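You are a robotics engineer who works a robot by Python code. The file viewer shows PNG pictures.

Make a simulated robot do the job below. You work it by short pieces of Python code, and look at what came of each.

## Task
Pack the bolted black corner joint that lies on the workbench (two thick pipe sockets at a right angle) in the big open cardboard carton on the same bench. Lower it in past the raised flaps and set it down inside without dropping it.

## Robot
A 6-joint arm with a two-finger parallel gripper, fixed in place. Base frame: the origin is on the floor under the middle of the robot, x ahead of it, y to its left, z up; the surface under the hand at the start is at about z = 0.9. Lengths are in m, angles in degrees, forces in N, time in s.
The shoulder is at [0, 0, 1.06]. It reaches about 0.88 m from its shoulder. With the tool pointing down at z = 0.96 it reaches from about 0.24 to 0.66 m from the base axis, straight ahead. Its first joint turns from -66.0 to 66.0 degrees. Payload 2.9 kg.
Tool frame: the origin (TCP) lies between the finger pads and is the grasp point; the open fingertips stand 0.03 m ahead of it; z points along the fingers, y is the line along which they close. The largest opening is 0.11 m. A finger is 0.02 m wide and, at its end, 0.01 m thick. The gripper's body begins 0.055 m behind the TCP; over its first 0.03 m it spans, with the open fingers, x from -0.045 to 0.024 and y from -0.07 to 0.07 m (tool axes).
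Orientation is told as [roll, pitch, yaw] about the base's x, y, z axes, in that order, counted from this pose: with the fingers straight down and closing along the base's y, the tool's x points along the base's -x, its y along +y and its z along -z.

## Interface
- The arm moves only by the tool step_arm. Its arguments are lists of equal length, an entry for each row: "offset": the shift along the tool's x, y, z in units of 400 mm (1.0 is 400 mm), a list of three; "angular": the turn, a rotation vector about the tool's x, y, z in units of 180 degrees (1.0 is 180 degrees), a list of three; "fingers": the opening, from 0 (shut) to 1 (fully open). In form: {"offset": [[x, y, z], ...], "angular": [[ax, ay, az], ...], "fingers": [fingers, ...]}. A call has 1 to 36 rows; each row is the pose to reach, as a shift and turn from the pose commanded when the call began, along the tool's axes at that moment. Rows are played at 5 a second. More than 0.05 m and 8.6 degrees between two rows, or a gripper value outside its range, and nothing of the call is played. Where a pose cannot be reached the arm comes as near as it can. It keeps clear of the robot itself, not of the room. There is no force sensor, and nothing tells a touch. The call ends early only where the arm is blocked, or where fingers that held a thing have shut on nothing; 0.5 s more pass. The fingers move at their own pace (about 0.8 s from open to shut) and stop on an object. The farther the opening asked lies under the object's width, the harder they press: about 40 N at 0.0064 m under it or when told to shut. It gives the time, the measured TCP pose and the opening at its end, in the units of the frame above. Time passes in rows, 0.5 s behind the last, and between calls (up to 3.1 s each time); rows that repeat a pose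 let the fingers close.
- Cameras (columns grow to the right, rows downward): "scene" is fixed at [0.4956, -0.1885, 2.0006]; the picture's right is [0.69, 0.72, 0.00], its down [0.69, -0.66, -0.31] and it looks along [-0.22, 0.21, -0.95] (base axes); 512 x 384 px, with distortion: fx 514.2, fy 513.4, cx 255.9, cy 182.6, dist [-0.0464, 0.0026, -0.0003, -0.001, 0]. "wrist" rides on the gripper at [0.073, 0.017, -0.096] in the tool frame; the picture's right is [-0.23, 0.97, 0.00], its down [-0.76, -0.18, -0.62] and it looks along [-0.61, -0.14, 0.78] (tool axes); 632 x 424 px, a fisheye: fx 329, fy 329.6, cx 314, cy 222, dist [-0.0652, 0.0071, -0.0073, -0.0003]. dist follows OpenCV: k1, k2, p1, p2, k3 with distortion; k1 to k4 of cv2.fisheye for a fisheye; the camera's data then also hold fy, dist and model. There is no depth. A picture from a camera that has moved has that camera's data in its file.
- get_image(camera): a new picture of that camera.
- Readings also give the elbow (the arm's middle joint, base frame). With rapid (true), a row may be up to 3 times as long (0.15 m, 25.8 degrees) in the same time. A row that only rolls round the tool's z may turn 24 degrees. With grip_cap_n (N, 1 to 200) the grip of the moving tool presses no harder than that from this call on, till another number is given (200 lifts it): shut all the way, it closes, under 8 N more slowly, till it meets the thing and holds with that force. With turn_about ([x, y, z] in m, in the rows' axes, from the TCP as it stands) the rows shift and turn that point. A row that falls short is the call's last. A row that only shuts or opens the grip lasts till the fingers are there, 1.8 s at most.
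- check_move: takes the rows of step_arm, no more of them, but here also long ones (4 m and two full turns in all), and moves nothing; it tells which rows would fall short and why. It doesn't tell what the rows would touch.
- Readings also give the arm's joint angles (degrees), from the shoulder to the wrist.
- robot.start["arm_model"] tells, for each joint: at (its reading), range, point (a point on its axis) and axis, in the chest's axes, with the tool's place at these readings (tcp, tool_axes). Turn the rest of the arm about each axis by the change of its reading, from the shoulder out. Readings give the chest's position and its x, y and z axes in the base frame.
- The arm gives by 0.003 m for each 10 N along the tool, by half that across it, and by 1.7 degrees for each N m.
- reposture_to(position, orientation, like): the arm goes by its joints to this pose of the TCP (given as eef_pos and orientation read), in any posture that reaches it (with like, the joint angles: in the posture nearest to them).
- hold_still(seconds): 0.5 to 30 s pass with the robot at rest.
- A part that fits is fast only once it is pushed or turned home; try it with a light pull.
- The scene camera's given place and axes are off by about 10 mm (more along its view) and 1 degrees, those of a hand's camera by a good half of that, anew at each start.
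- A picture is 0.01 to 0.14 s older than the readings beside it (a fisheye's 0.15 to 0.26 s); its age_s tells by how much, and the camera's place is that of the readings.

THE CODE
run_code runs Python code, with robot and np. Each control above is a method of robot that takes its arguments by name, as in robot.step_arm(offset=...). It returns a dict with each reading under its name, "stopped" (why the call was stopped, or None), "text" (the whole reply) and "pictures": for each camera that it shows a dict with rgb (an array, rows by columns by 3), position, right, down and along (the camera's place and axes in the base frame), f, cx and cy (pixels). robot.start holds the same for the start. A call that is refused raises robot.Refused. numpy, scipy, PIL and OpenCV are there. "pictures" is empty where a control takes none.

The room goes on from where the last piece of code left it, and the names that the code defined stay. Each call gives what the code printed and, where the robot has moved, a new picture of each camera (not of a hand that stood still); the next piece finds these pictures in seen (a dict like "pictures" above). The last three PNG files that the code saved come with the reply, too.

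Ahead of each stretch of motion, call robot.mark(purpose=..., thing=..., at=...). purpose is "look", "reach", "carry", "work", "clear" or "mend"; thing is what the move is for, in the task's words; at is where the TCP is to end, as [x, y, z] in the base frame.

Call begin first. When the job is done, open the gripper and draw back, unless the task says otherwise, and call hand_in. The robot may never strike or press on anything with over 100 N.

Request:
begin()

```text
The code runs in /workdir/runs/start0.
clock: 0.0
eef_pos: [0.3637, 0.2409, 1.2639]
orientation: [0.0, 0.0, 0.0]
gripper_width: 0.1098
joint angles: [-33.5, 15.6, 0.0, 68.9, 0.2, 95.5, 33.3]
elbow: [0.1063, 0.0702, 1.4067]
chest position: [0.0004, 0.0013, 1.0611]
chest axes: [[1.0, 0.0, 0.0], [0.0, 1.0, 0.0], [0.0, 0.0, 1.0]]
at 0 s; pictures: scene, wrist
```

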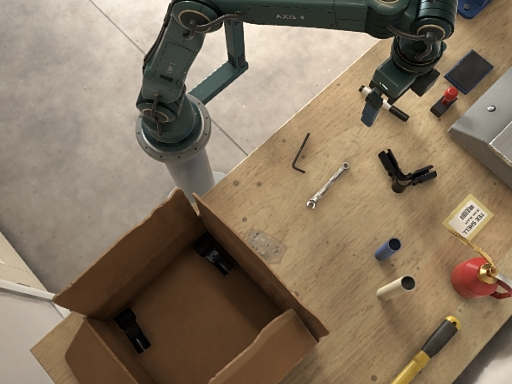

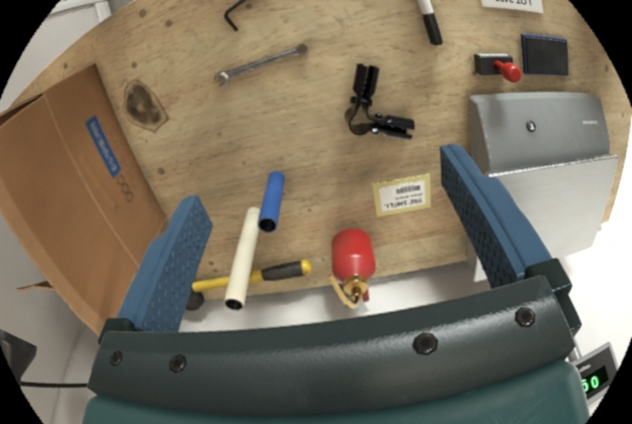

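```python
from PIL import Image
import cv2
s=robot.start
print(s.keys())
print(s['text'])
print(s['arm_model'])
for k,p in s['pictures'].items():
    print(k,{a:b for a,b in p.items() if a!='rgb'})
sc=s['pictures']['scene']['rgb']; wr=s['pictures']['wrist']['rgb']
Image.fromarray(sc).resize((1536,1152),Image.BICUBIC).save('sc.png')
Image.fromarray(wr).resize((1580,1060),Image.BICUBIC).save('wr.png')
a=Image.fromarray(sc[130:210,365:450]).resize((850,800),Image.BICUBIC)
b=Image.fromarray(wr[55:150,335:430]).resize((800,800),Image.BICUBIC)
c=Image.new('RGB',(1650,800));c.paste(a,(0,0));c.paste(b,(850,0));c.point(lambda v:int(255*(v/255)**0.6)).save('j.png')
```

```text
dict_keys(['stopped', 'text', 'clock', 'eef_pos', 'orientation', 'gripper_width', 'joint angles', 'elbow', 'chest position', 'chest axes', 'pictures', 'arm_model'])
clock: 0.0
eef_pos: [0.3637, 0.2409, 1.2639]
orientation: [0.0, 0.0, 0.0]
gripper_width: 0.1098
joint angles: [-33.5, 15.6, 0.0, 68.9, 0.2, 95.5, 33.3]
elbow: [0.1063, 0.0702, 1.4067]
chest position: [0.0004, 0.0013, 1.0611]
chest axes: [[1.0, 0.0, 0.0], [0.0, 1.0, 0.0], [0.0, 0.0, 1.0]]
{'at': [-33.54, 15.59, 0.0, 68.91, 0.23, 95.48, 33.3], 'range': [[-64.0, 64.0], [-84.0, 118.0], [0.0, 0.0], [2.0, 147.0], [-84.0, 84.0], [-115.0, 115.0], [-172.0, 172.0]], 'point': [[0.0, 0.0, -0.119], [0.0, 0.0, 0.0], [0.0247, 0.0164, 0.1061], [0.1056, 0.07, 0.3459], [0.3126, 0.2072, 0.399], [0.363, 0.2403, 0.4048], [0.363, 0.2403, 0.3388]], 'axis': [[0.0, 0.0, -1.0], [-0.5525, 0.8335, 0.0], [0.0, 0.0, 0.0], [-0.5525, 0.8335, 0.0], [0.0799, 0.0529, -0.9954], [-0.5491, 0.8357, 0.0004], [0.0001, 0.0005, -1.0]], 'slides': [False, False, False, False, False, False, False], 'tcp': [0.363, 0.2404, 0.2038], 'tool_axes': [[-1.0, -0.0001, -0.0001], [-0.0001, 1.0, 0.0005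], [0.0001, 0.0005, -1.0]]}
scene {'position': array([ 0.4956, -0.1885,  2.0006]), 'right': array([0.6898, 0.724 , 0.    ]), 'down': array([ 0.6889, -0.6564, -0.3074]), 'along': array([-0.2225,  0.212 , -0.9516]), 'f': 514.2, 'cx': 255.9, 'cy': 182.6, 'fy': 513.4, 'dist': array([-0.0464,  0.0026, -0.0003, -0.001 ,  0.    ]), 'model': 'radial', 'age_s': 0.098}
wrist {'position': array([0.2908, 0.2571, 1.3605]), 'right': array([0.2278, 0.9737, 0.    ]), 'down': array([ 0.7618, -0.1782,  0.6229]), 'along': array([ 0.6065, -0.1418, -0.7823]), 'f': 329.0, 'cx': 314.0, 'cy': 222.0, 'fy': 329.6, 'dist': array([-0.0652,  0.0071, -0.0073, -0.0003]), 'model': 'fisheye', 'age_s': 0.176}
at 0 s; pictures: sc.png, wr.png, j.png
```

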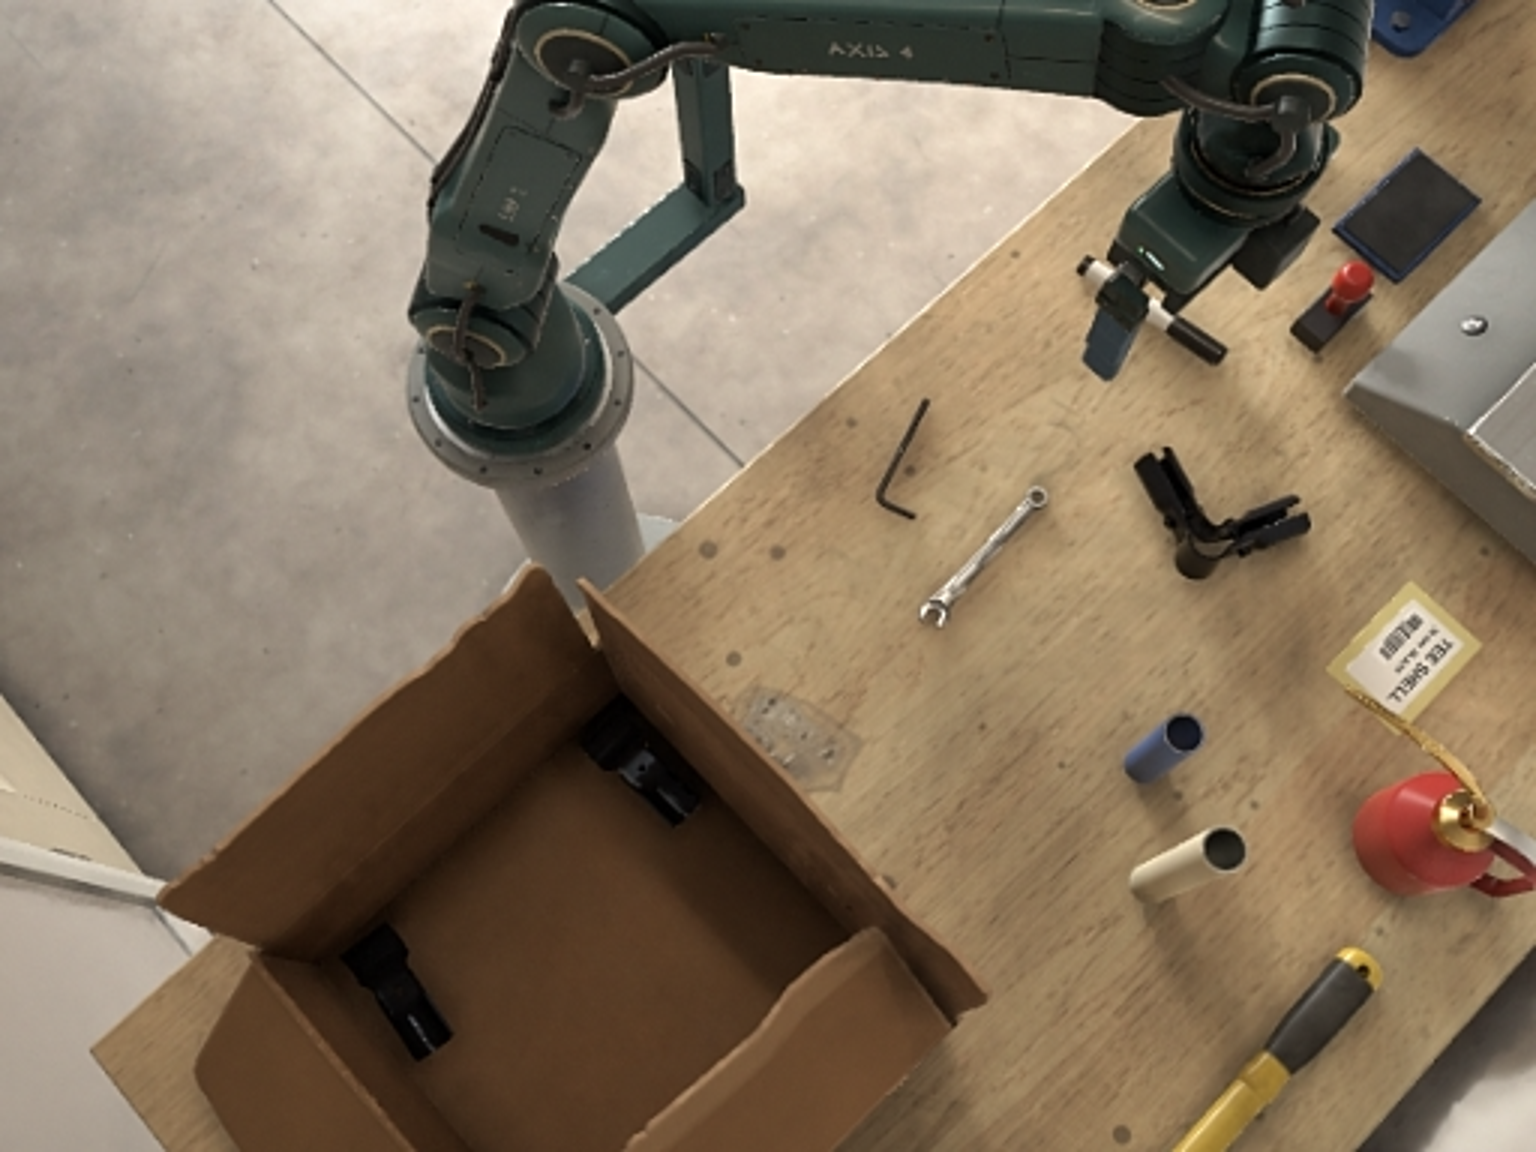

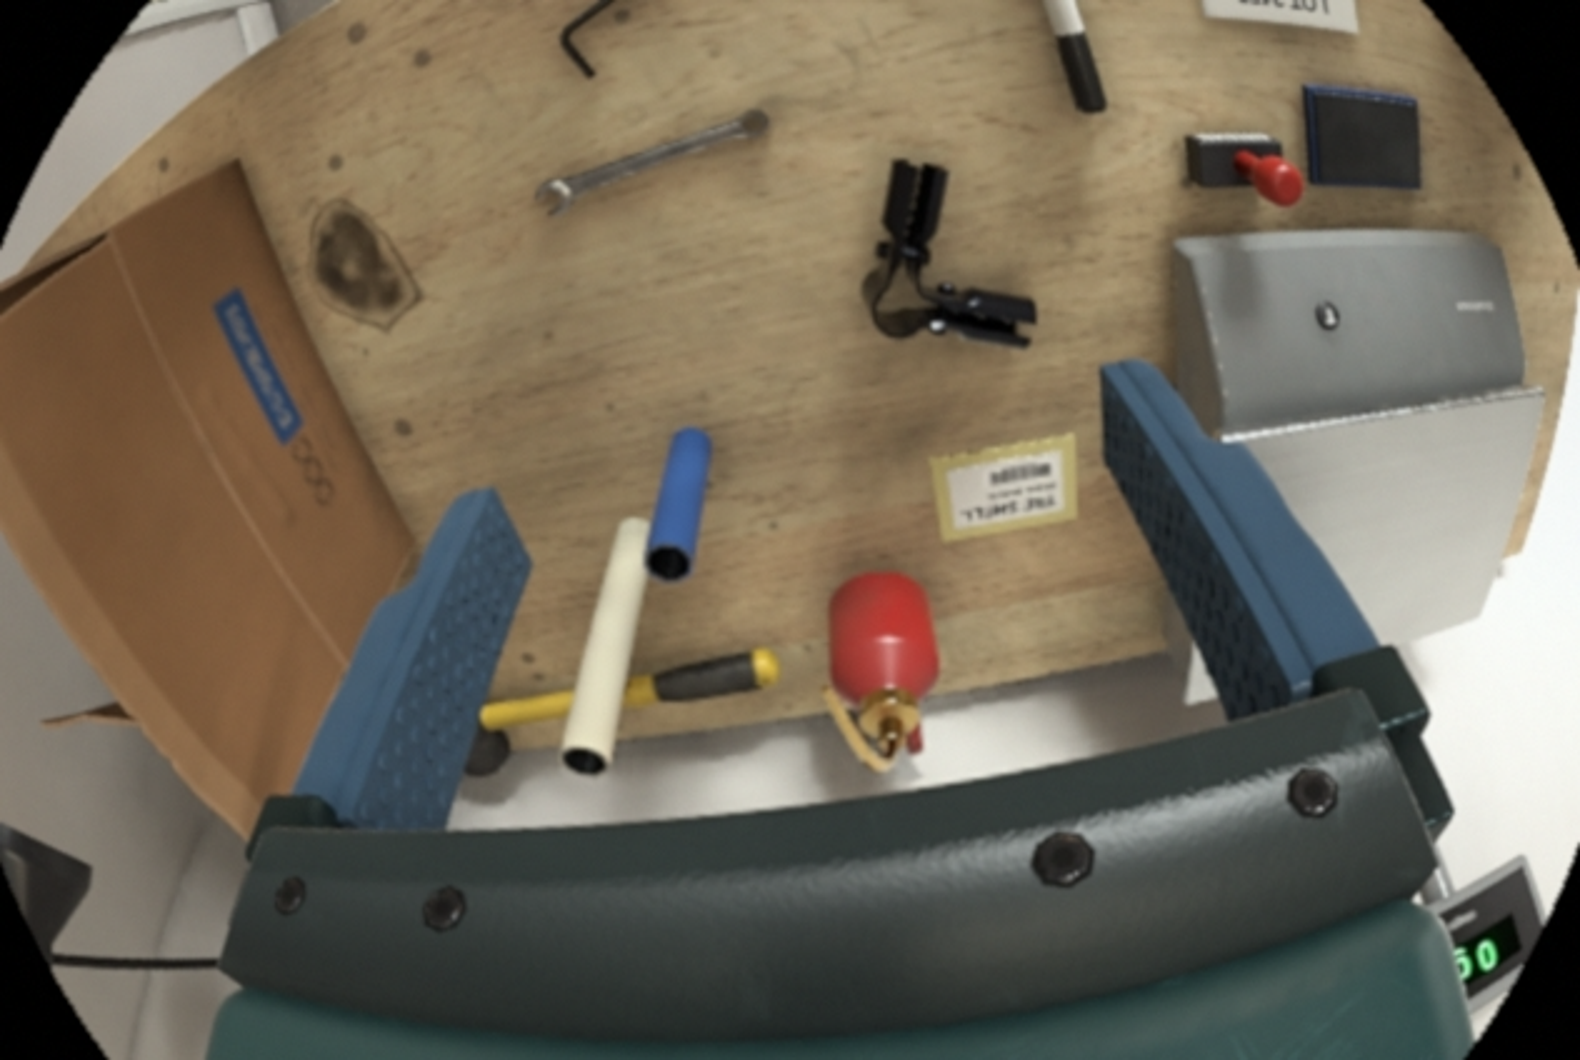

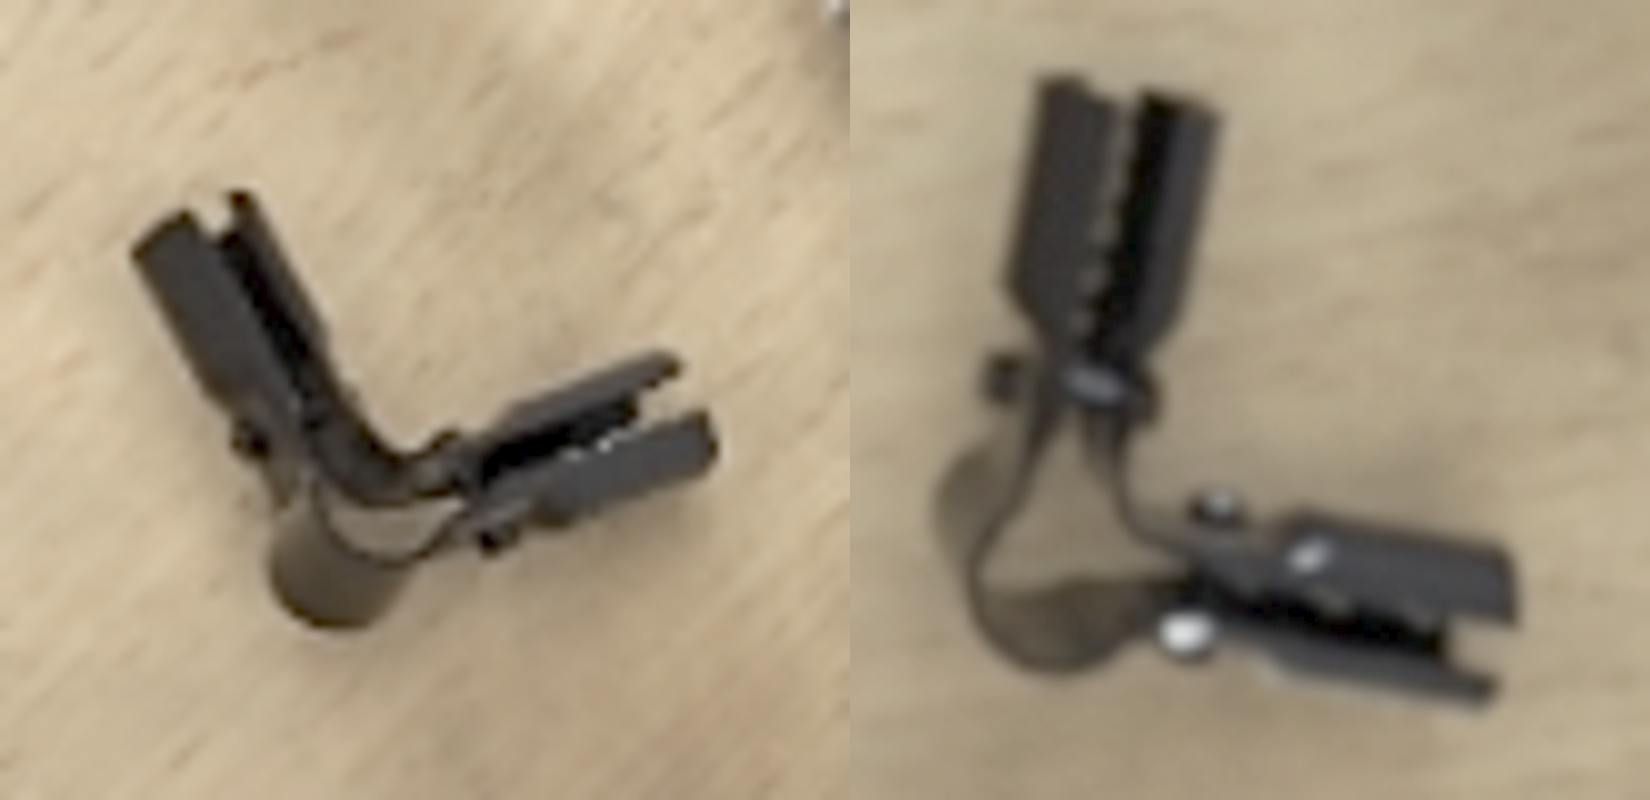

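```python
from scipy.spatial.transform import Rotation as Rot
def K(p): return np.array([[p['f'],0,p['cx']],[0,p.get('fy',p['f']),p['cy']],[0,0,1.]])
def Rc(p): return np.array([p['right'],p['down'],p['along']]).T
def ray(p,uv):
    a=np.array([[uv]],float)
    n=(cv2.fisheye.undistortPoints(a,K(p),np.array(p['dist'],float)) if p['model']=='fisheye' else cv2.undistortPoints(a,K(p),np.array(p['dist'],float)))[0,0]
    d=Rc(p)@np.array([n[0],n[1],1]);return np.array(p['position']),d/np.linalg.norm(d)
def onz(p,uv,z):
    o,d=ray(p,uv);return o+d*(z-o[2])/d[2]
def proj(p,P):
    P=np.atleast_2d(np.array(P,float));X=(P-p['position'])@Rc(p)
    if p['model']=='fisheye':
        return cv2.fisheye.projectPoints(X[None],np.zeros(3),np.zeros(3),K(p),np.array(p['dist'],float))[0].reshape(-1,2)
    return cv2.projectPoints(X,np.zeros(3),np.zeros(3),K(p),np.array(p['dist'],float))[0].reshape(-1,2)
def tri(*obs):
    A=np.zeros((3,3));b=np.zeros(3);rs=[ray(p,uv) for p,uv in obs]
    for o,d in rs:
        M=np.eye(3)-np.outer(d,d);A+=M;b+=M@o
    X=np.linalg.solve(A,b)
    return X.round(4),[round(float(np.linalg.norm(np.cross(X-o,d))),4) for o,d in rs]
S0=s['pictures']['scene'];W0=s['pictures']['wrist']
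np.set_printoptions(precision=4,suppress=True)
sp=lambda x,y:((x+.5)/3-.5,(y+.5)/3-.5)
wp=lambda x,y:((x+.5)/2.5-.5,(y+.5)/2.5-.5)
pairs={'ring':((1037,496),(755,124)),'spanner open':((935,612),(555,193)),'allen tip':((912,516),(591,74)),'allen corner':((881,497),(566,38)),'spot1':((708,549),(357,33)),'spot2':((777,552),(422,58)),'spot3':((733,659),(335,162)),'label a':((1411,582),(1075,433)),'label b':((1480,645),(1079,517)),'label c':((1328,667),(931,458)),'blue top':((1184,732),(668,562)),'white top':((1225,849),(586,759)),'marker':((1219,357),(1092,107)),'stamp':((1353,280),(1279,182)),'flap corner':((985,1000),(250,835)),'flap2':((583,580),(0,320))}
for k,(a,b) in pairs.items(): print(k,tri((S0,sp(*a)),(W0,wp(*b))),onz(S0,sp(*a),.9),onz(W0,wp(*b),.9))
sj=lambda x,y:(365+(x+.5)/10-.5,130+(y+.5)/10-.5)
wj=lambda x,y:(335+(x-850+.5)*95/800-.5,55+(y+.5)*95/800-.5)
for k,(a,b) in {'A end':((190,225),(1128,98)),'B end':((685,405),(1490,630)),'boltA out':((248,437),(1003,378)),'boltB out':((490,541),(1187,634)),'boltB in':((447,443),(1217,507)),'loop top':((370,558),(1020,660))}.items():
    print(k,tri((S0,sj(*a)),(W0,wj(*b))),onz(S0,sj(*a),.92),onz(W0,wj(*b),.92))
```

```text
ring (array([0.3489, 0.2276, 0.9131]), [0.0013, 0.0013]) [0.3483 0.2334 0.9   ] [0.3494 0.2261 0.9   ]
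spanner open (array([0.3578, 0.1085, 0.9088]), [0.0024, 0.0024]) [0.3589 0.1119 0.9   ] [0.3569 0.1047 0.9   ]
allen tip (array([0.2947, 0.1493, 0.9107]), [0.0014, 0.0014]) [0.2941 0.1531 0.9   ] [0.2935 0.1463 0.9   ]
allen corner (array([0.2687, 0.1425, 0.9134]), [0.0012, 0.0012]) [0.2671 0.1469 0.9   ] [0.2669 0.1387 0.9   ]
spot1 (array([0.2084, 0.0217, 0.9097]), [0.0011, 0.0011]) [0.207  0.0236 0.9   ] [0.2055 0.0164 0.9   ]
spot2 (array([0.2452, 0.0572, 0.9094]), [0.0013, 0.0013]) [0.2444 0.0595 0.9   ] [0.243  0.0527 0.9   ]
spot3 (array([ 0.2821, -0.0223,  0.9079]), [0.0012, 0.0012]) [ 0.2818 -0.0209  0.9   ] [ 0.2808 -0.0276  0.9   ]
label a (array([0.5904, 0.3886, 0.8986]), [0.0002, 0.0002]) [0.5903 0.388  0.9   ] [0.5893 0.388  0.9   ]
label b (array([0.6574, 0.3869, 0.9038]), [0.0013, 0.0013]) [0.6575 0.3876 0.9   ] [0.6614 0.3893 0.9   ]
label c (array([0.5875, 0.2879, 0.9048]), [0.002, 0.002]) [0.589  0.2919 0.9   ] [0.5891 0.2866 0.9   ]
blue top (array([0.5408, 0.1356, 1.0261]), [0.0009, 0.0009]) [0.5474 0.1783 0.9   ] [0.634  0.0891 0.9   ]
white top (array([0.6002, 0.0763, 1.1032]), [0.0003, 0.0003]) [0.6241 0.1365 0.9   ] [ 0.844  -0.0667  0.9   ]
marker (array([0.3679, 0.4174, 0.9071]), [0.0009, 0.0009]) [0.3676 0.4222 0.9   ] [0.3685 0.419  0.9   ]
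stamp (array([0.4034, 0.5082, 0.9664]), [0.0002, 0.0002]) [0.3975 0.5526 0.9   ] [0.4224 0.5507 0.9   ]
flap corner (array([ 0.5516, -0.0973,  1.1876]), [0.0055, 0.0055]) [ 0.5777 -0.0609  0.9   ] [ 0.9704 -0.6911  0.9   ]
flap2 (array([ 0.2429, -0.089 ,  1.1478]), [0.0067, 0.0067]) [ 0.1605 -0.0604  0.9   ] [ 0.2018 -0.4848  0.9   ]
A end (array([0.3888, 0.3087, 0.9234]), [0.0013, 0.0013]) [0.3894 0.3112 0.92  ] [0.3886 0.3082 0.92  ]
B end (array([0.4946, 0.3571, 0.9224]), [0.0017, 0.0017]) [0.4954 0.36   0.92  ] [0.4946 0.3562 0.92  ]
boltA out (array([0.4321, 0.2793, 0.9264]), [0.001, 0.001]) [0.4324 0.2828 0.92  ] [0.4334 0.2789 0.92  ]
boltB out (array([0.4856, 0.3023, 0.9219]), [0.0007, 0.0007]) [0.486  0.3038 0.92  ] [0.4859 0.3019 0.92  ]
boltB in (array([0.4633, 0.3116, 0.9226]), [0.0016, 0.0016]) [0.4642 0.3142 0.92  ] [0.4632 0.3107 0.92  ]
loop top (array([0.4717, 0.2703, 0.9482]), [0.0015, 0.0015]) [0.4701 0.2813 0.92  ] [0.4852 0.2724 0.92  ]
at 0 s; pictures: none, as the robot has not moved
```

```python
def ortho(p,x0,x1,y0,y1,z,res=0.0002,grid=0.01,g=0.6):
    xs=np.arange(x1,x0,-res);ys=np.arange(y1,y0,-res)
    X,Y=np.meshgrid(xs,ys,indexing='ij')
    uv=proj(p,np.c_[X.ravel(),Y.ravel(),np.full(X.size,z)]).astype(np.float32).reshape(*X.shape,2)
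    im=cv2.remap(p['rgb'],uv[...,0],uv[...,1],cv2.INTER_CUBIC)
    im=(255*(im/255.)**g).astype(np.uint8)
    ov=im.copy()
    for x in np.arange(np.ceil(x0/grid)*grid,x1,grid):
        r=int(round((x1-x)/res));cv2.line(ov,(0,r),(im.shape[1],r),(0,255,255),1);cv2.putText(im,'%.2f'%x,(0,r),0,.45,(255,0,0),1)
    for y in np.arange(np.ceil(y0/grid)*grid,y1,grid):
        c=int(round((y1-y)/res));cv2.line(ov,(c,0),(c,im.shape[0]),(0,255,255),1);cv2.putText(im,'%.2f'%y,(c,12),0,.45,(255,0,0),1)
    return cv2.addWeighted(im,.75,ov,.25,0)
Image.fromarray(np.hstack([ortho(p,.37,.53,.23,.39,.922) for p in (S0,W0)])).save('o.png')
print('wrist bottom corners',onz(W0,wp(238,160),.903),onz(W0,wp(417,545),.903))
print('hinge near-left',tri((S0,sp(600,648)),(W0,wp(108,234))))
for z in (1.02,1.04,1.06):
    print(z,[onz(S0,sp(*q),z) for q in [(600,648),(953,1024),(255,952)]], onz(W0,wp(108,234),z),onz(W0,wp(345,665),z))
for z in (1.12,1.15,1.18):
    print(z,{k:onz(S0,sp(*q),z)[:2] for k,q in dict(L1=(583,580),L2=(985,1000),N1=(535,563),N2=(160,898),F1=(875,928),F2=(630,1140),R1=(195,1070)).items()})
print('floor',[onz(S0,sp(*q),.908) for q in [(620,695),(330,965),(840,950),(465,1150),(680,825),(582,745),(700,790),(420,1060),(452,1038),(385,922)]])
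Image.fromarray(sc[170:384,30:350]).resize((1600,1070),Image.BICUBIC).point(lambda v:int(255*(v/255)**0.6)).save('box.png')
```

```text
wrist bottom corners [ 0.242  -0.0997  0.903 ] [ 0.5709 -0.0985  0.903 ]
hinge near-left (array([ 0.2449, -0.0994,  1.0432]), [0.0008, 0.0008])
1.02 [array([ 0.2396, -0.0972,  1.02  ]), array([ 0.5651, -0.0992,  1.02  ]), array([ 0.2372, -0.3823,  1.02  ])] [ 0.2406 -0.1257  1.02  ] [ 0.5791 -0.1221  1.02  ]
1.04 [array([ 0.2449, -0.099 ,  1.04  ]), array([ 0.5637, -0.101 ,  1.04  ]), array([ 0.2425, -0.3784,  1.04  ])] [ 0.2436 -0.1032  1.04  ] [ 0.5622 -0.0998  1.04  ]
1.06 [array([ 0.2501, -0.1009,  1.06  ]), array([ 0.5623, -0.1028,  1.06  ]), array([ 0.2478, -0.3744,  1.06  ])] [ 0.2465 -0.0807  1.06  ] [ 0.5453 -0.0775  1.06  ]
1.12 {'L1': array([ 0.2275, -0.086 ]), 'L2': array([ 0.5613, -0.0864]), 'N1': array([ 0.1997, -0.0998]), 'N2': array([ 0.2032, -0.3835]), 'F1': array([ 0.4917, -0.1028]), 'F2': array([ 0.4804, -0.2768]), 'R1': array([ 0.2907, -0.4258])}
1.15 {'L1': array([ 0.2366, -0.0895]), 'L2': array([ 0.5591, -0.0899]), 'N1': array([ 0.2098, -0.1028]), 'N2': array([ 0.2131, -0.3769]), 'F1': array([ 0.4918, -0.1058]), 'F2': array([ 0.4809, -0.2738]), 'R1': array([ 0.2976, -0.4178])}
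1.18 {'L1': array([ 0.2458, -0.093 ]), 'L2': array([ 0.5568, -0.0934]), 'N1': array([ 0.2199, -0.1058]), 'N2': array([ 0.2231, -0.3702]), 'F1': array([ 0.4919, -0.1087]), 'F2': array([ 0.4815, -0.2708]), 'R1': array([ 0.3046, -0.4097])}
floor [array([ 0.2465, -0.0996,  0.908 ]), array([ 0.2503, -0.3719,  0.908 ]), array([ 0.4846, -0.1101,  0.908 ]), array([ 0.4059, -0.3822,  0.908 ]), array([ 0.3453, -0.1316,  0.908 ]), array([ 0.255 , -0.1438,  0.908 ]), array([ 0.3369, -0.1046,  0.908 ]), array([ 0.3411, -0.367 ,  0.908 ]), array([ 0.345 , -0.3419,  0.908 ]), array([ 0.2539, -0.3257,  0.908 ])]
at 0 s; pictures: o.png, box.png
```

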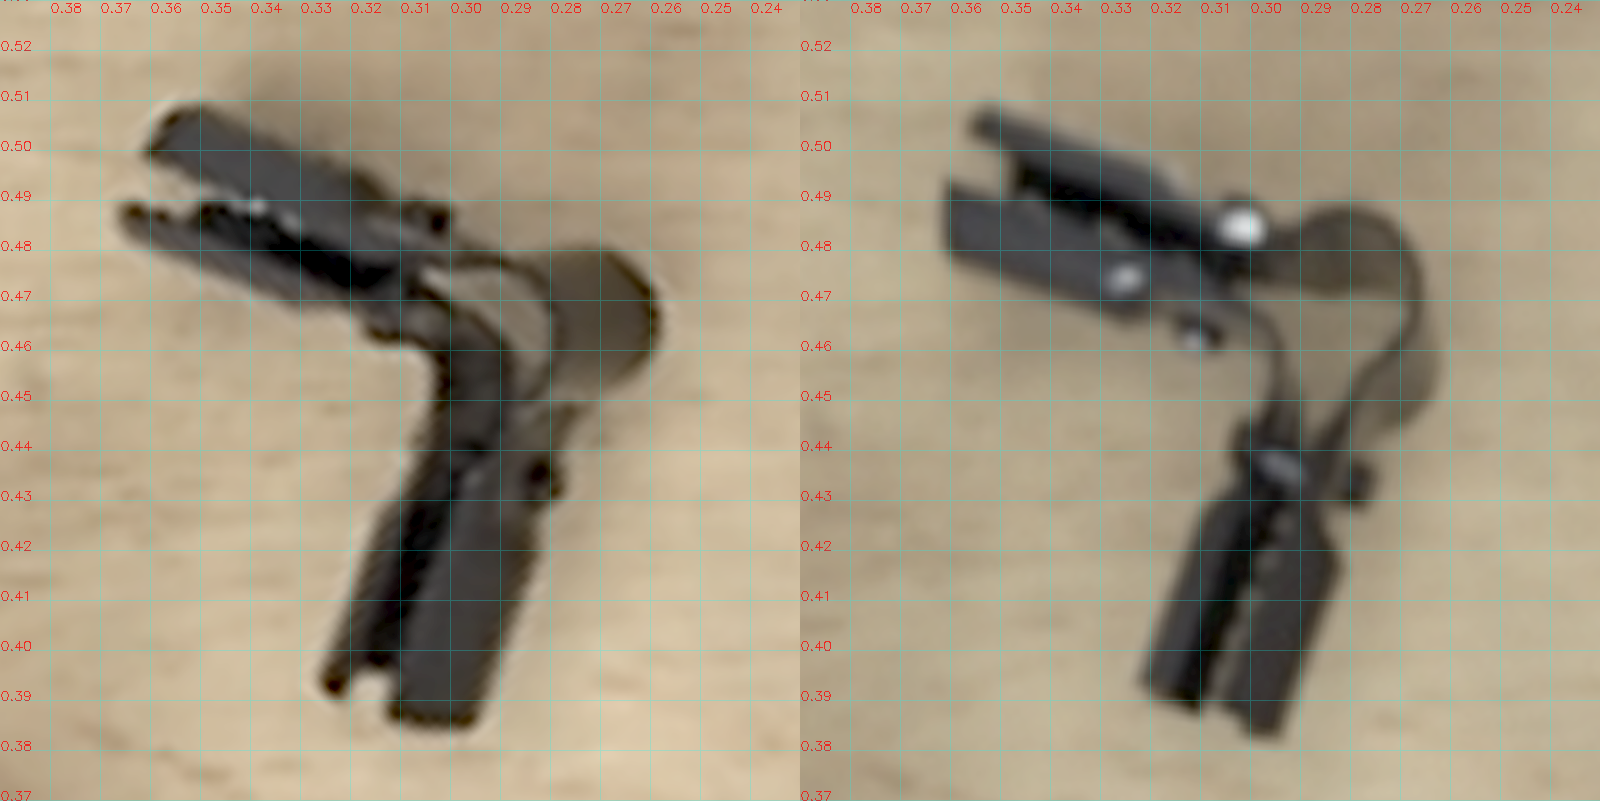

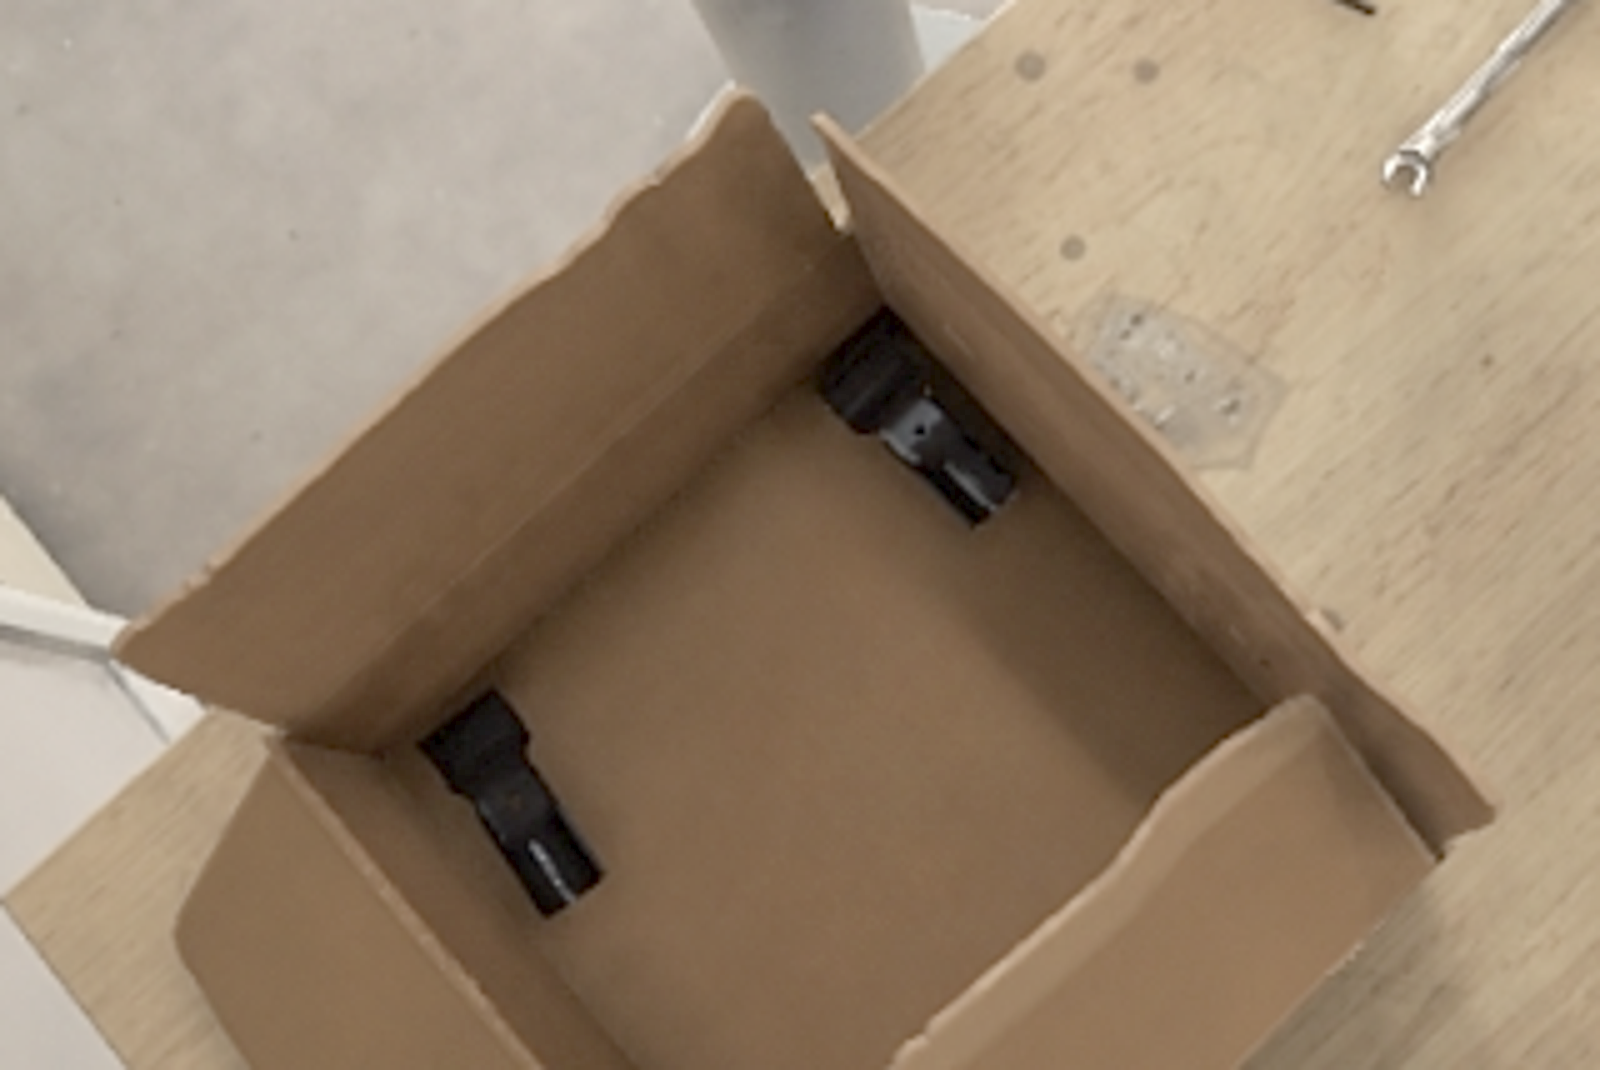

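```python
R0=np.diag([-1.,1,-1])
def Rof(rpy): return Rot.from_euler('xyz',rpy,degrees=True).as_matrix()@R0
def overlay(p,pos,rpy,box,k=8,name='ov.png'):
    x0,y0,x1,y1=box
    im=cv2.resize(p['rgb'][y0:y1,x0:x1],None,fx=k,fy=k,interpolation=cv2.INTER_CUBIC)
    im=(255*(im/255.)**.6).astype(np.uint8)
    R=Rof(rpy)
    pts={'tcp':(0,0,0),'tip-':(0,-.06,.03),'tip+':(0,.06,.03),'cam':(.073,.017,-.096),'b1':(-.045,-.07,-.055),'b2':(.024,-.07,-.055),'b3':(-.045,.07,-.055),'b4':(.024,.07,-.055),'fl':(0,0,-.135),'wr':(0,0,-.2),'x-7':(-.07,0,-.1)}
    for n,q in pts.items():
        u=proj(p,np.array(pos)+R@np.array(q))[0];c=(int((u[0]-x0+.5)*k),int((u[1]-y0+.5)*k))
        cv2.circle(im,c,4,(255,255,0),-1);cv2.putText(im,n,c,0,.7,(255,0,0),2)
    Image.fromarray(im).save(name)
overlay(S0,s['eef_pos'],s['orientation'],(330,0,480,140))
```

```text
at 0 s; pictures: ov.png
```

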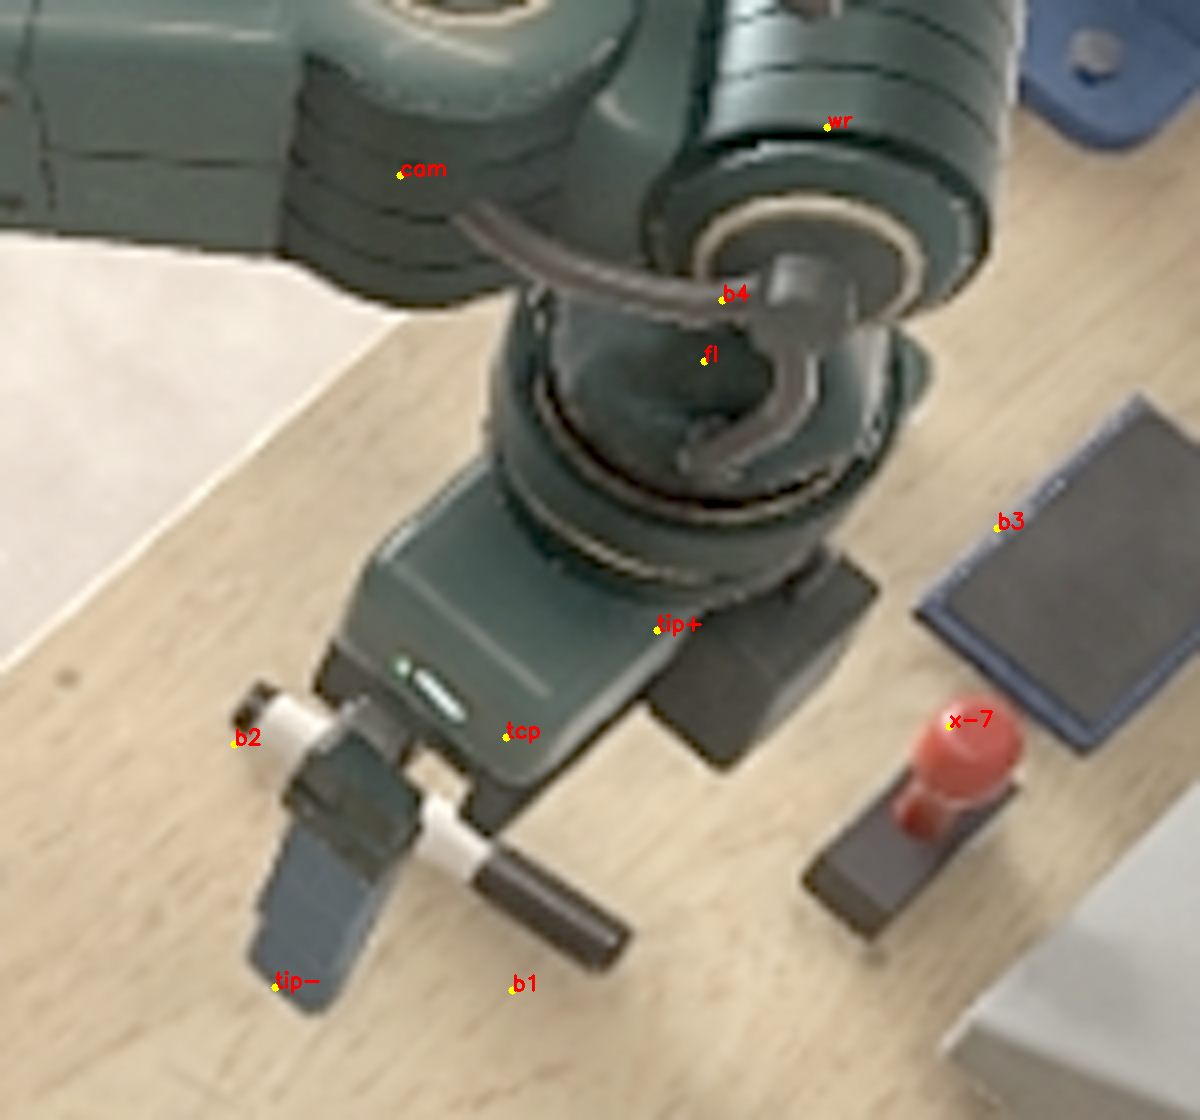

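```python
cmd={'p':np.array(s['eef_pos'],float),'yaw':0.0,'f':1.0}
def rows(P,Y,F):
    R=Rof([0,0,cmd['yaw']])
    off=[(R.T@(np.array(p)-cmd['p'])/0.4).tolist() for p in P]
    ang=[(Rot.from_matrix(R.T@Rof([0,0,y])).as_rotvec()/np.pi).tolist() for y in Y]
    return dict(offset=off,angular=ang,fingers=[float(f) for f in F])
def play(P,Y,F,**kw):
    r=robot.step_arm(**rows(P,Y,F),**kw)
    cmd.update(p=np.array(P[-1],float),yaw=float(Y[-1]),f=float(F[-1]))
    print(r['text']);print('stopped',r['stopped'])
    return r
def ease(n): 
    t=np.arange(1,n+1)/n;return t*t*(3-2*t)
def line(p,yaw,f,n):
    e=ease(n)
    return [cmd['p']+(np.array(p)-cmd['p'])*a for a in e],[cmd['yaw']+(yaw-cmd['yaw'])*a for a in e],[cmd['f']+(f-cmd['f'])*a for a in e]
tgt=[0.412,0.301,1.01]
robot.mark(purpose='reach',thing='bolted black corner joint',at=tgt)
r=play(*line(tgt,-17,0.62,11))
```

```text
clock: 2.8
eef_pos: [0.4114, 0.3001, 1.0095]
orientation: [0.2, 0.0, -17.1]
gripper_width: 0.0689
joint angles: [-36.1, 33.5, 0.0, 88.1, -0.2, 58.2, 53.4]
elbow: [0.1834, 0.1354, 1.35]
joints allow a turn about the tool's z of: [120.0, -220.0]
chest position: [0.0004, 0.0013, 1.0611]
chest axes: [[1.0, 0.0, 0.0], [0.0, 1.0, 0.0], [0.0, 0.0, 1.0]]
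stopped None
at 3 s; pictures: scene, wrist
```

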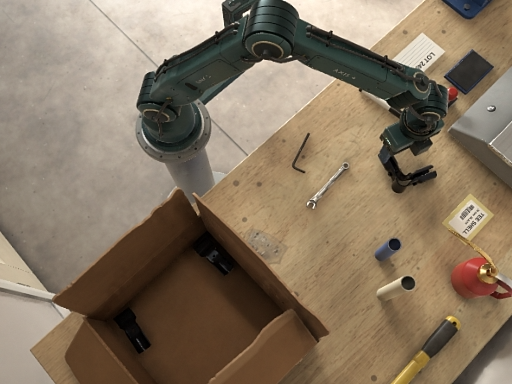

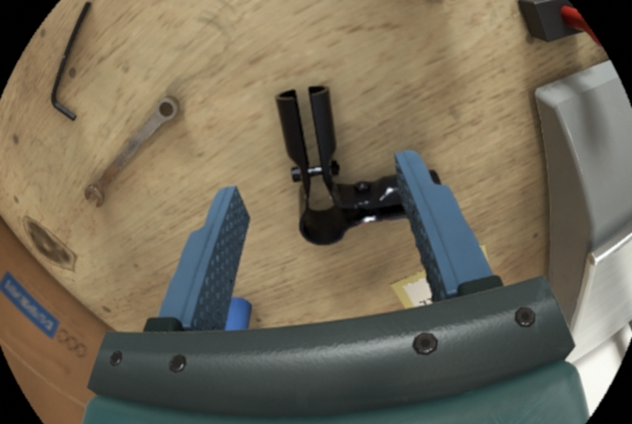

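```python
W1=seen['wrist'];S1=seen['scene']
print({a:b for a,b in W1.items() if a!='rgb'})
Image.fromarray(W1['rgb']).resize((1580,1060),Image.BICUBIC).point(lambda v:int(255*(v/255)**0.7)).save('wr.png')
Image.fromarray(np.hstack([ortho(p,.37,.53,.23,.39,.92) for p in (W1,W0)])).save('o.png')
print('ring',tri((W1,(167.5,107.5)),(W0,wp(755,124))))
print('allen tip',tri((W1,(73,117)),(W0,wp(591,74))))
R=Rof(r['orientation']);p=np.array(r['eef_pos'])
for q in [(.01,-.0345,.03),(-.01,-.0345,.03),(.01,.0345,.03),(-.01,.0345,.03),(.01,-.0445,.03),(.01,.0445,.03)]: print(q,(proj(W1,p+R@np.array(q))+.5)*2.5)
```

```text
{'position': array([0.3462, 0.3384, 1.1057]), 'right': array([0.5036, 0.864 , 0.0048]), 'down': array([ 0.6743, -0.3965,  0.6229]), 'along': array([ 0.5401, -0.3104, -0.7822]), 'f': 329.0, 'cx': 314.0, 'cy': 222.0, 'fy': 329.6, 'dist': array([-0.0652,  0.0071, -0.0073, -0.0003]), 'model': 'fisheye', 'age_s': 0.169}
ring (array([0.3482, 0.2268, 0.9117]), [0.0002, 0.0002])
allen tip (array([0.2944, 0.147 , 0.9045]), [0.001, 0.001])
(0.01, -0.0345, 0.03) [[584.5361 440.7896]]
(-0.01, -0.0345, 0.03) [[620.6789 526.7394]]
(0.01, 0.0345, 0.03) [[964.9039 361.5652]]
(-0.01, 0.0345, 0.03) [[977.2958 457.9865]]
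(0.01, -0.0445, 0.03) [[536.3756 452.8988]]
(0.01, 0.0445, 0.03) [[1020.3152  352.4274]]
at 3 s; pictures: wr.png, o.png
```

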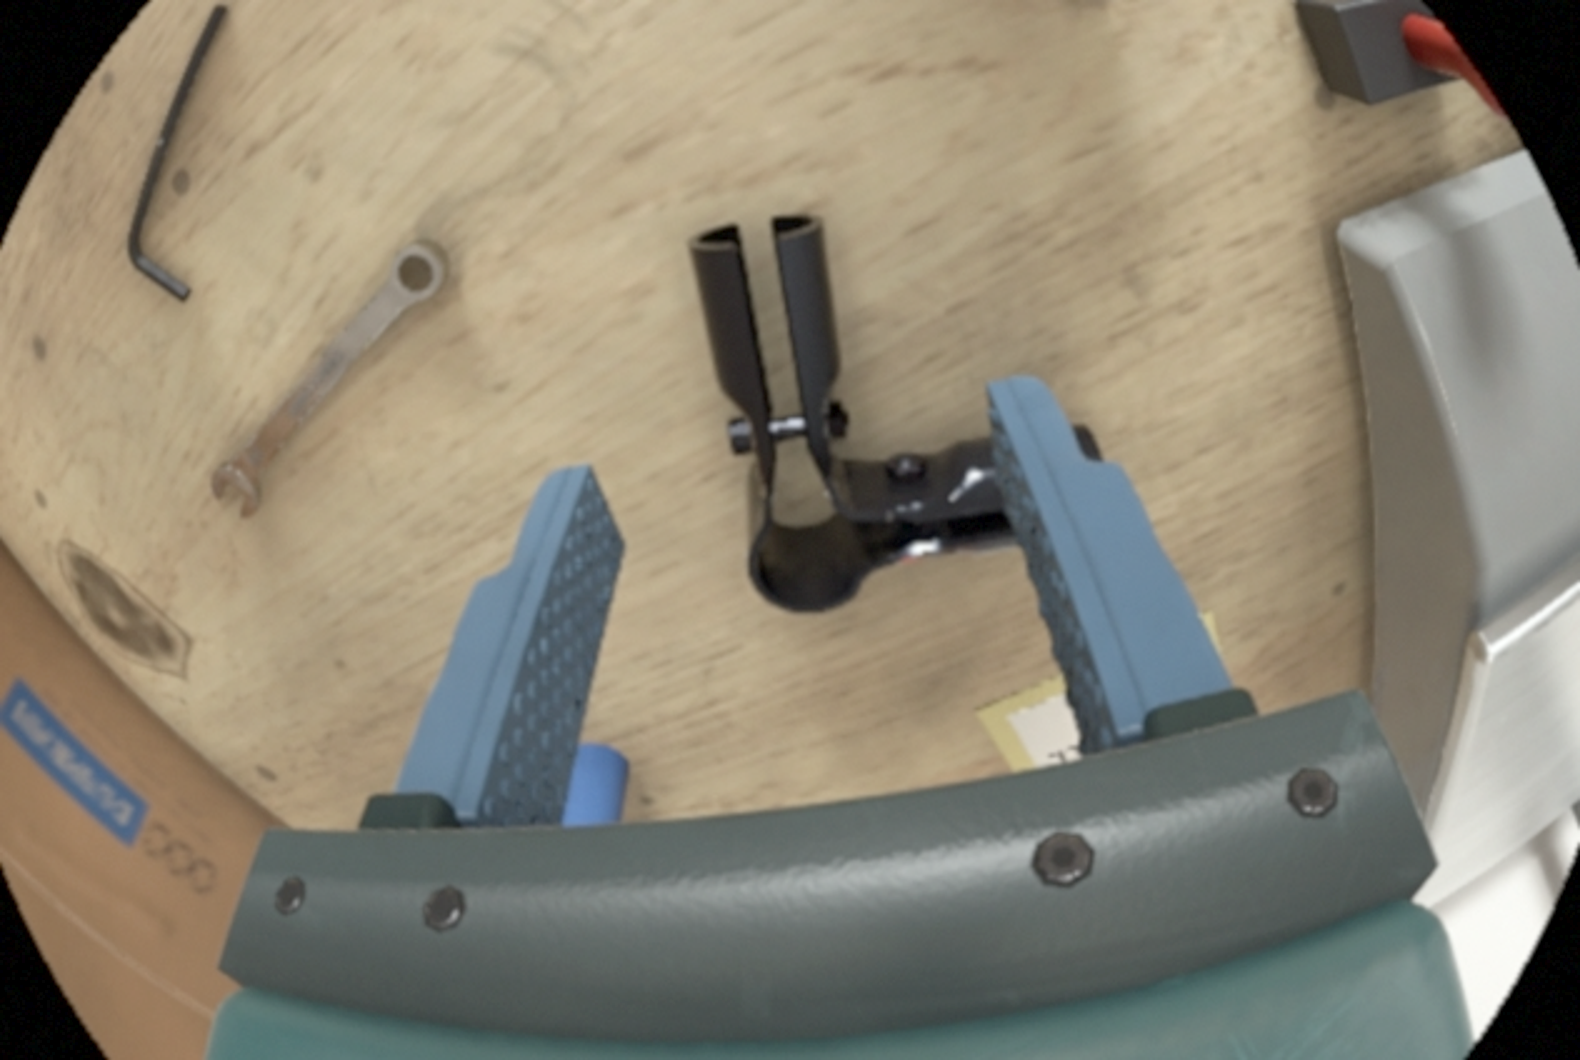

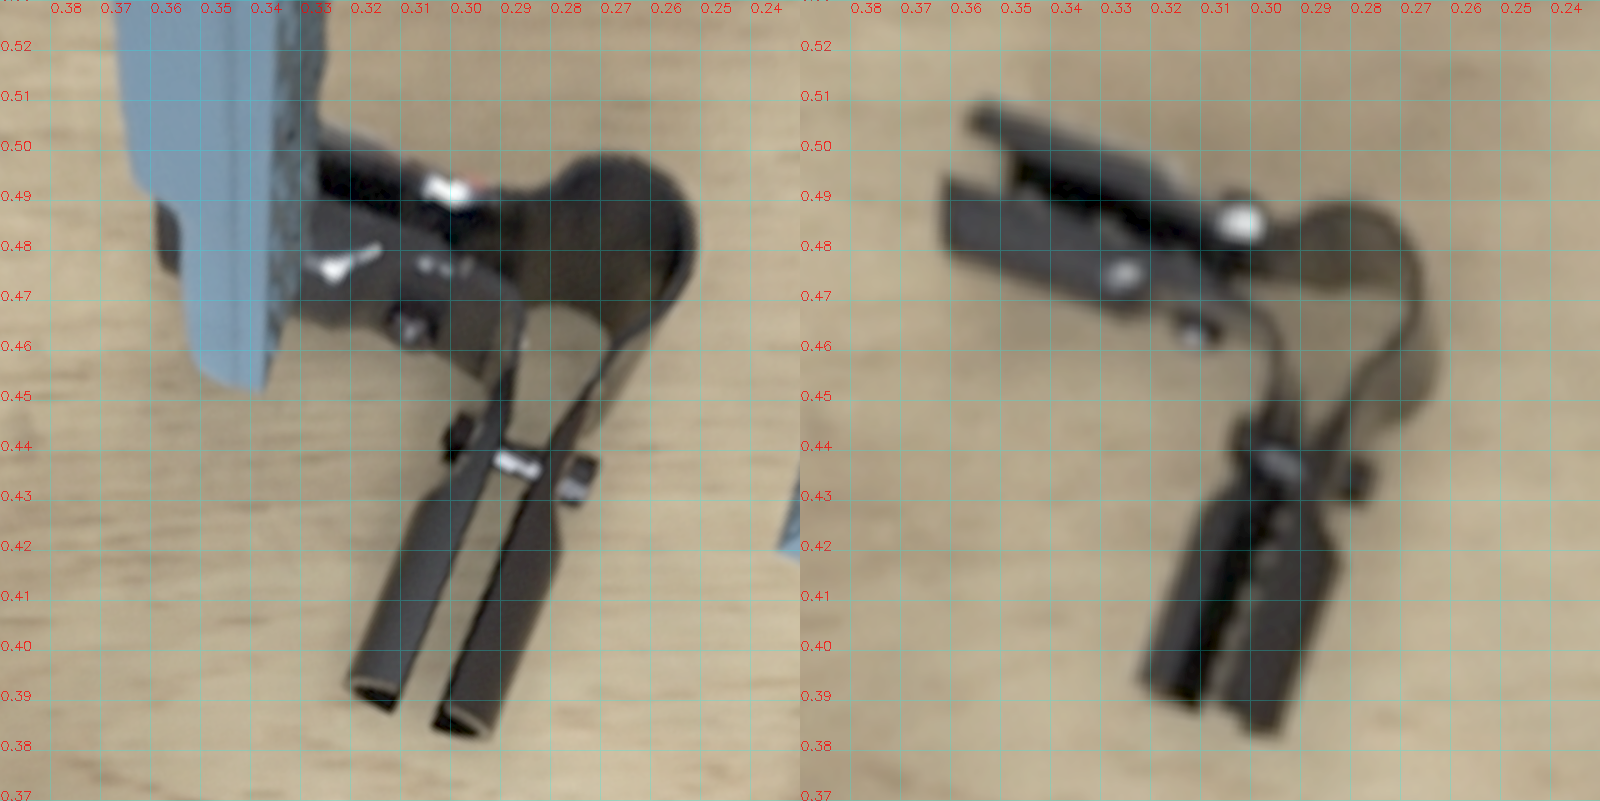

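```python
from scipy.optimize import least_squares
def orth(p,x,y,z,h,res=0.0007):
    a=np.arange(-h,h+1)*res;X,Y=np.meshgrid(x+a,y+a,indexing='ij')
    uv=proj(p,np.c_[X.ravel(),Y.ravel(),np.full(X.size,z)]).astype(np.float32).reshape(*X.shape,2)
    H,Wd=p['rgb'].shape[:2]
    if uv.min()<1 or uv[...,0].max()>Wd-2 or uv[...,1].max()>H-2: return None
    im=cv2.remap(p['rgb'],uv[...,0],uv[...,1],cv2.INTER_CUBIC).astype(np.float32)
    ok=((im[...,0]-im[...,2])>15)&(im[...,1]>70)&((im[...,0]-im[...,1])<40)
    if ok.mean()<0.995: return None
    g=im.mean(2);return cv2.GaussianBlur(g,(0,0),1.5)-cv2.GaussianBlur(g,(0,0),7)
def matches(pa,pb,z=0.905,thr=.75):
    out=[];res=.0007;m=14
    for x in np.arange(.22,.66,.02):
        for y in np.arange(-.05,.5,.02):
            A=orth(pa,x,y,z,22)
            if A is None: continue
            B=orth(pb,x,y,z,22+m)
            if B is None: continue
            c=cv2.matchTemplate(B,A,cv2.TM_CCOEFF_NORMED);i,j=np.unravel_index(c.argmax(),c.shape)
            if c.max()<thr or min(i,j)==0 or max(i,j)==2*m: continue
            di=.5*(c[i-1,j]-c[i+1,j])/(c[i-1,j]-2*c[i,j]+c[i+1,j]);dj=.5*(c[i,j-1]-c[i,j+1])/(c[i,j-1]-2*c[i,j]+c[i,j+1])
            out.append((proj(pa,[x,y,z])[0],proj(pb,[x+(i+di-m)*res,y+(j+dj-m)*res,z])[0]))
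    return out
m01=matches(W0,W1);ms0=matches(S0,W0,thr=.65);print(len(m01),len(ms0))
def adj(p,v):
    q=dict(p);R=Rc(p);R2=R@Rot.from_rotvec(v[3:]).as_matrix()
    q['position']=np.array(p['position'])+R@v[:3];q['right'],q['down'],q['along']=R2.T;return q
p1=np.array(r['eef_pos']);R1=Rof(r['orientation']);p0=np.array(s['eef_pos'])
tips=[(1,(.01,-.0345,.03),(590,467)),(1,(-.01,-.0345,.03),(624,545)),(1,(.01,.0345,.03),(988,382)),(0,(.01,-.055,.03),(493,488)),(0,(-.01,-.055,.03),(532,565)),(0,(.01,.055,.03),(1102,368)),(0,(-.01,.055,.03),(1105,460))]
def resid(v):
    w0,w1,sc_=adj(W0,v[:6]),adj(W1,v[:6]),adj(S0,v[6:12]);z=v[12];e=[]
    for a,b in m01: e+=list((proj(w1,onz(w0,a,z))[0]-b)/1.5)
    for a,b in ms0: e+=list((proj(w0,onz(sc_,a,z))[0]-b)/1.5)
    for k,q,uv in tips:
        q=np.array(q)*[v[13],1,1]
        e+=list((proj(w1 if k else w0,(p1+R1@q) if k else (p0+R0@q))[0]-wp(*uv))/1.)
    e+=list((proj(sc_,p0+R0@np.array([0,-.063,.03]))[0]-[330+285/8-.5,995/8-.5])/1.)
    e+=list(v[:3]/.004)+list(v[3:6]/.008)+list(v[6:9]/.01)+list(v[9:12]/.014)+[(v[13]-1)/.1]
    return np.array(e)
v0=np.r_[np.zeros(12),.903,1]
o=least_squares(resid,v0,loss='soft_l1',x_scale=.01);V=o.x
print(V,np.median(abs(o.fun)),np.sqrt(np.diag(np.linalg.inv(o.jac.T@o.jac))));print(o.fun[-29:])
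w0,w1,sc0=adj(W0,V[:6]),adj(W1,V[:6]),adj(S0,V[6:12])
print('bolt A head',tri((w1,wp(740,436)),(w0,wj(1003,378)),(sc0,sj(248,437))))
print('bolt B nut',tri((w1,wp(906,466)),(w0,wj(1217,507)),(sc0,sj(447,443))))
print('A end',tri((w1,wp(756,230)),(w0,wj(1128,98)),(sc0,sj(190,225))))
for q in [(689,243),(719,383),(822,220),(840,368)]: print(onz(w1,wp(*q),V[12]+.017))
Image.fromarray(np.hstack([ortho(p,.37,.53,.23,.39,V[12]+.018) for p in (w1,w0)])).save('o.png')
```

```text
114 242
[-0.0005 -0.0057  0.004  -0.0038 -0.0057 -0.0068  0.002   0.0074 -0.0128
  0.     -0.0107 -0.0056  0.8943  0.9487] 0.07295119516076436 [0.0005 0.0003 0.0008 0.0011 0.0022 0.0033 0.0045 0.005  0.0022 0.0042
 0.0039 0.0039 0.0008 0.0285]
[-1.3444  0.0646 -0.7634  1.801  -3.358   3.1191  1.2483 -1.2319  1.2122
 -0.8813  0.4765 -0.4723  0.1584 -0.2392  0.7674 -2.9511 -0.1202 -1.4283
  1.0021 -0.4722 -0.711  -0.8509  0.2023  0.7438 -1.28    0.0014 -0.7646
 -0.3972 -0.5132]
bolt A head (array([0.4308, 0.2745, 0.9164]), [0.0002, 0.0005, 0.0003])
bolt B nut (array([0.4622, 0.3071, 0.9132]), [0.0001, 0.0004, 0.0004])
A end (array([0.3869, 0.305 , 0.9111]), [0.0006, 0.0009, 0.0005])
[0.3811 0.2904 0.9113]
[0.4169 0.2763 0.9113]
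[0.392  0.3202 0.9113]
[0.4286 0.305  0.9113]
at 3 s; pictures: o.png
```

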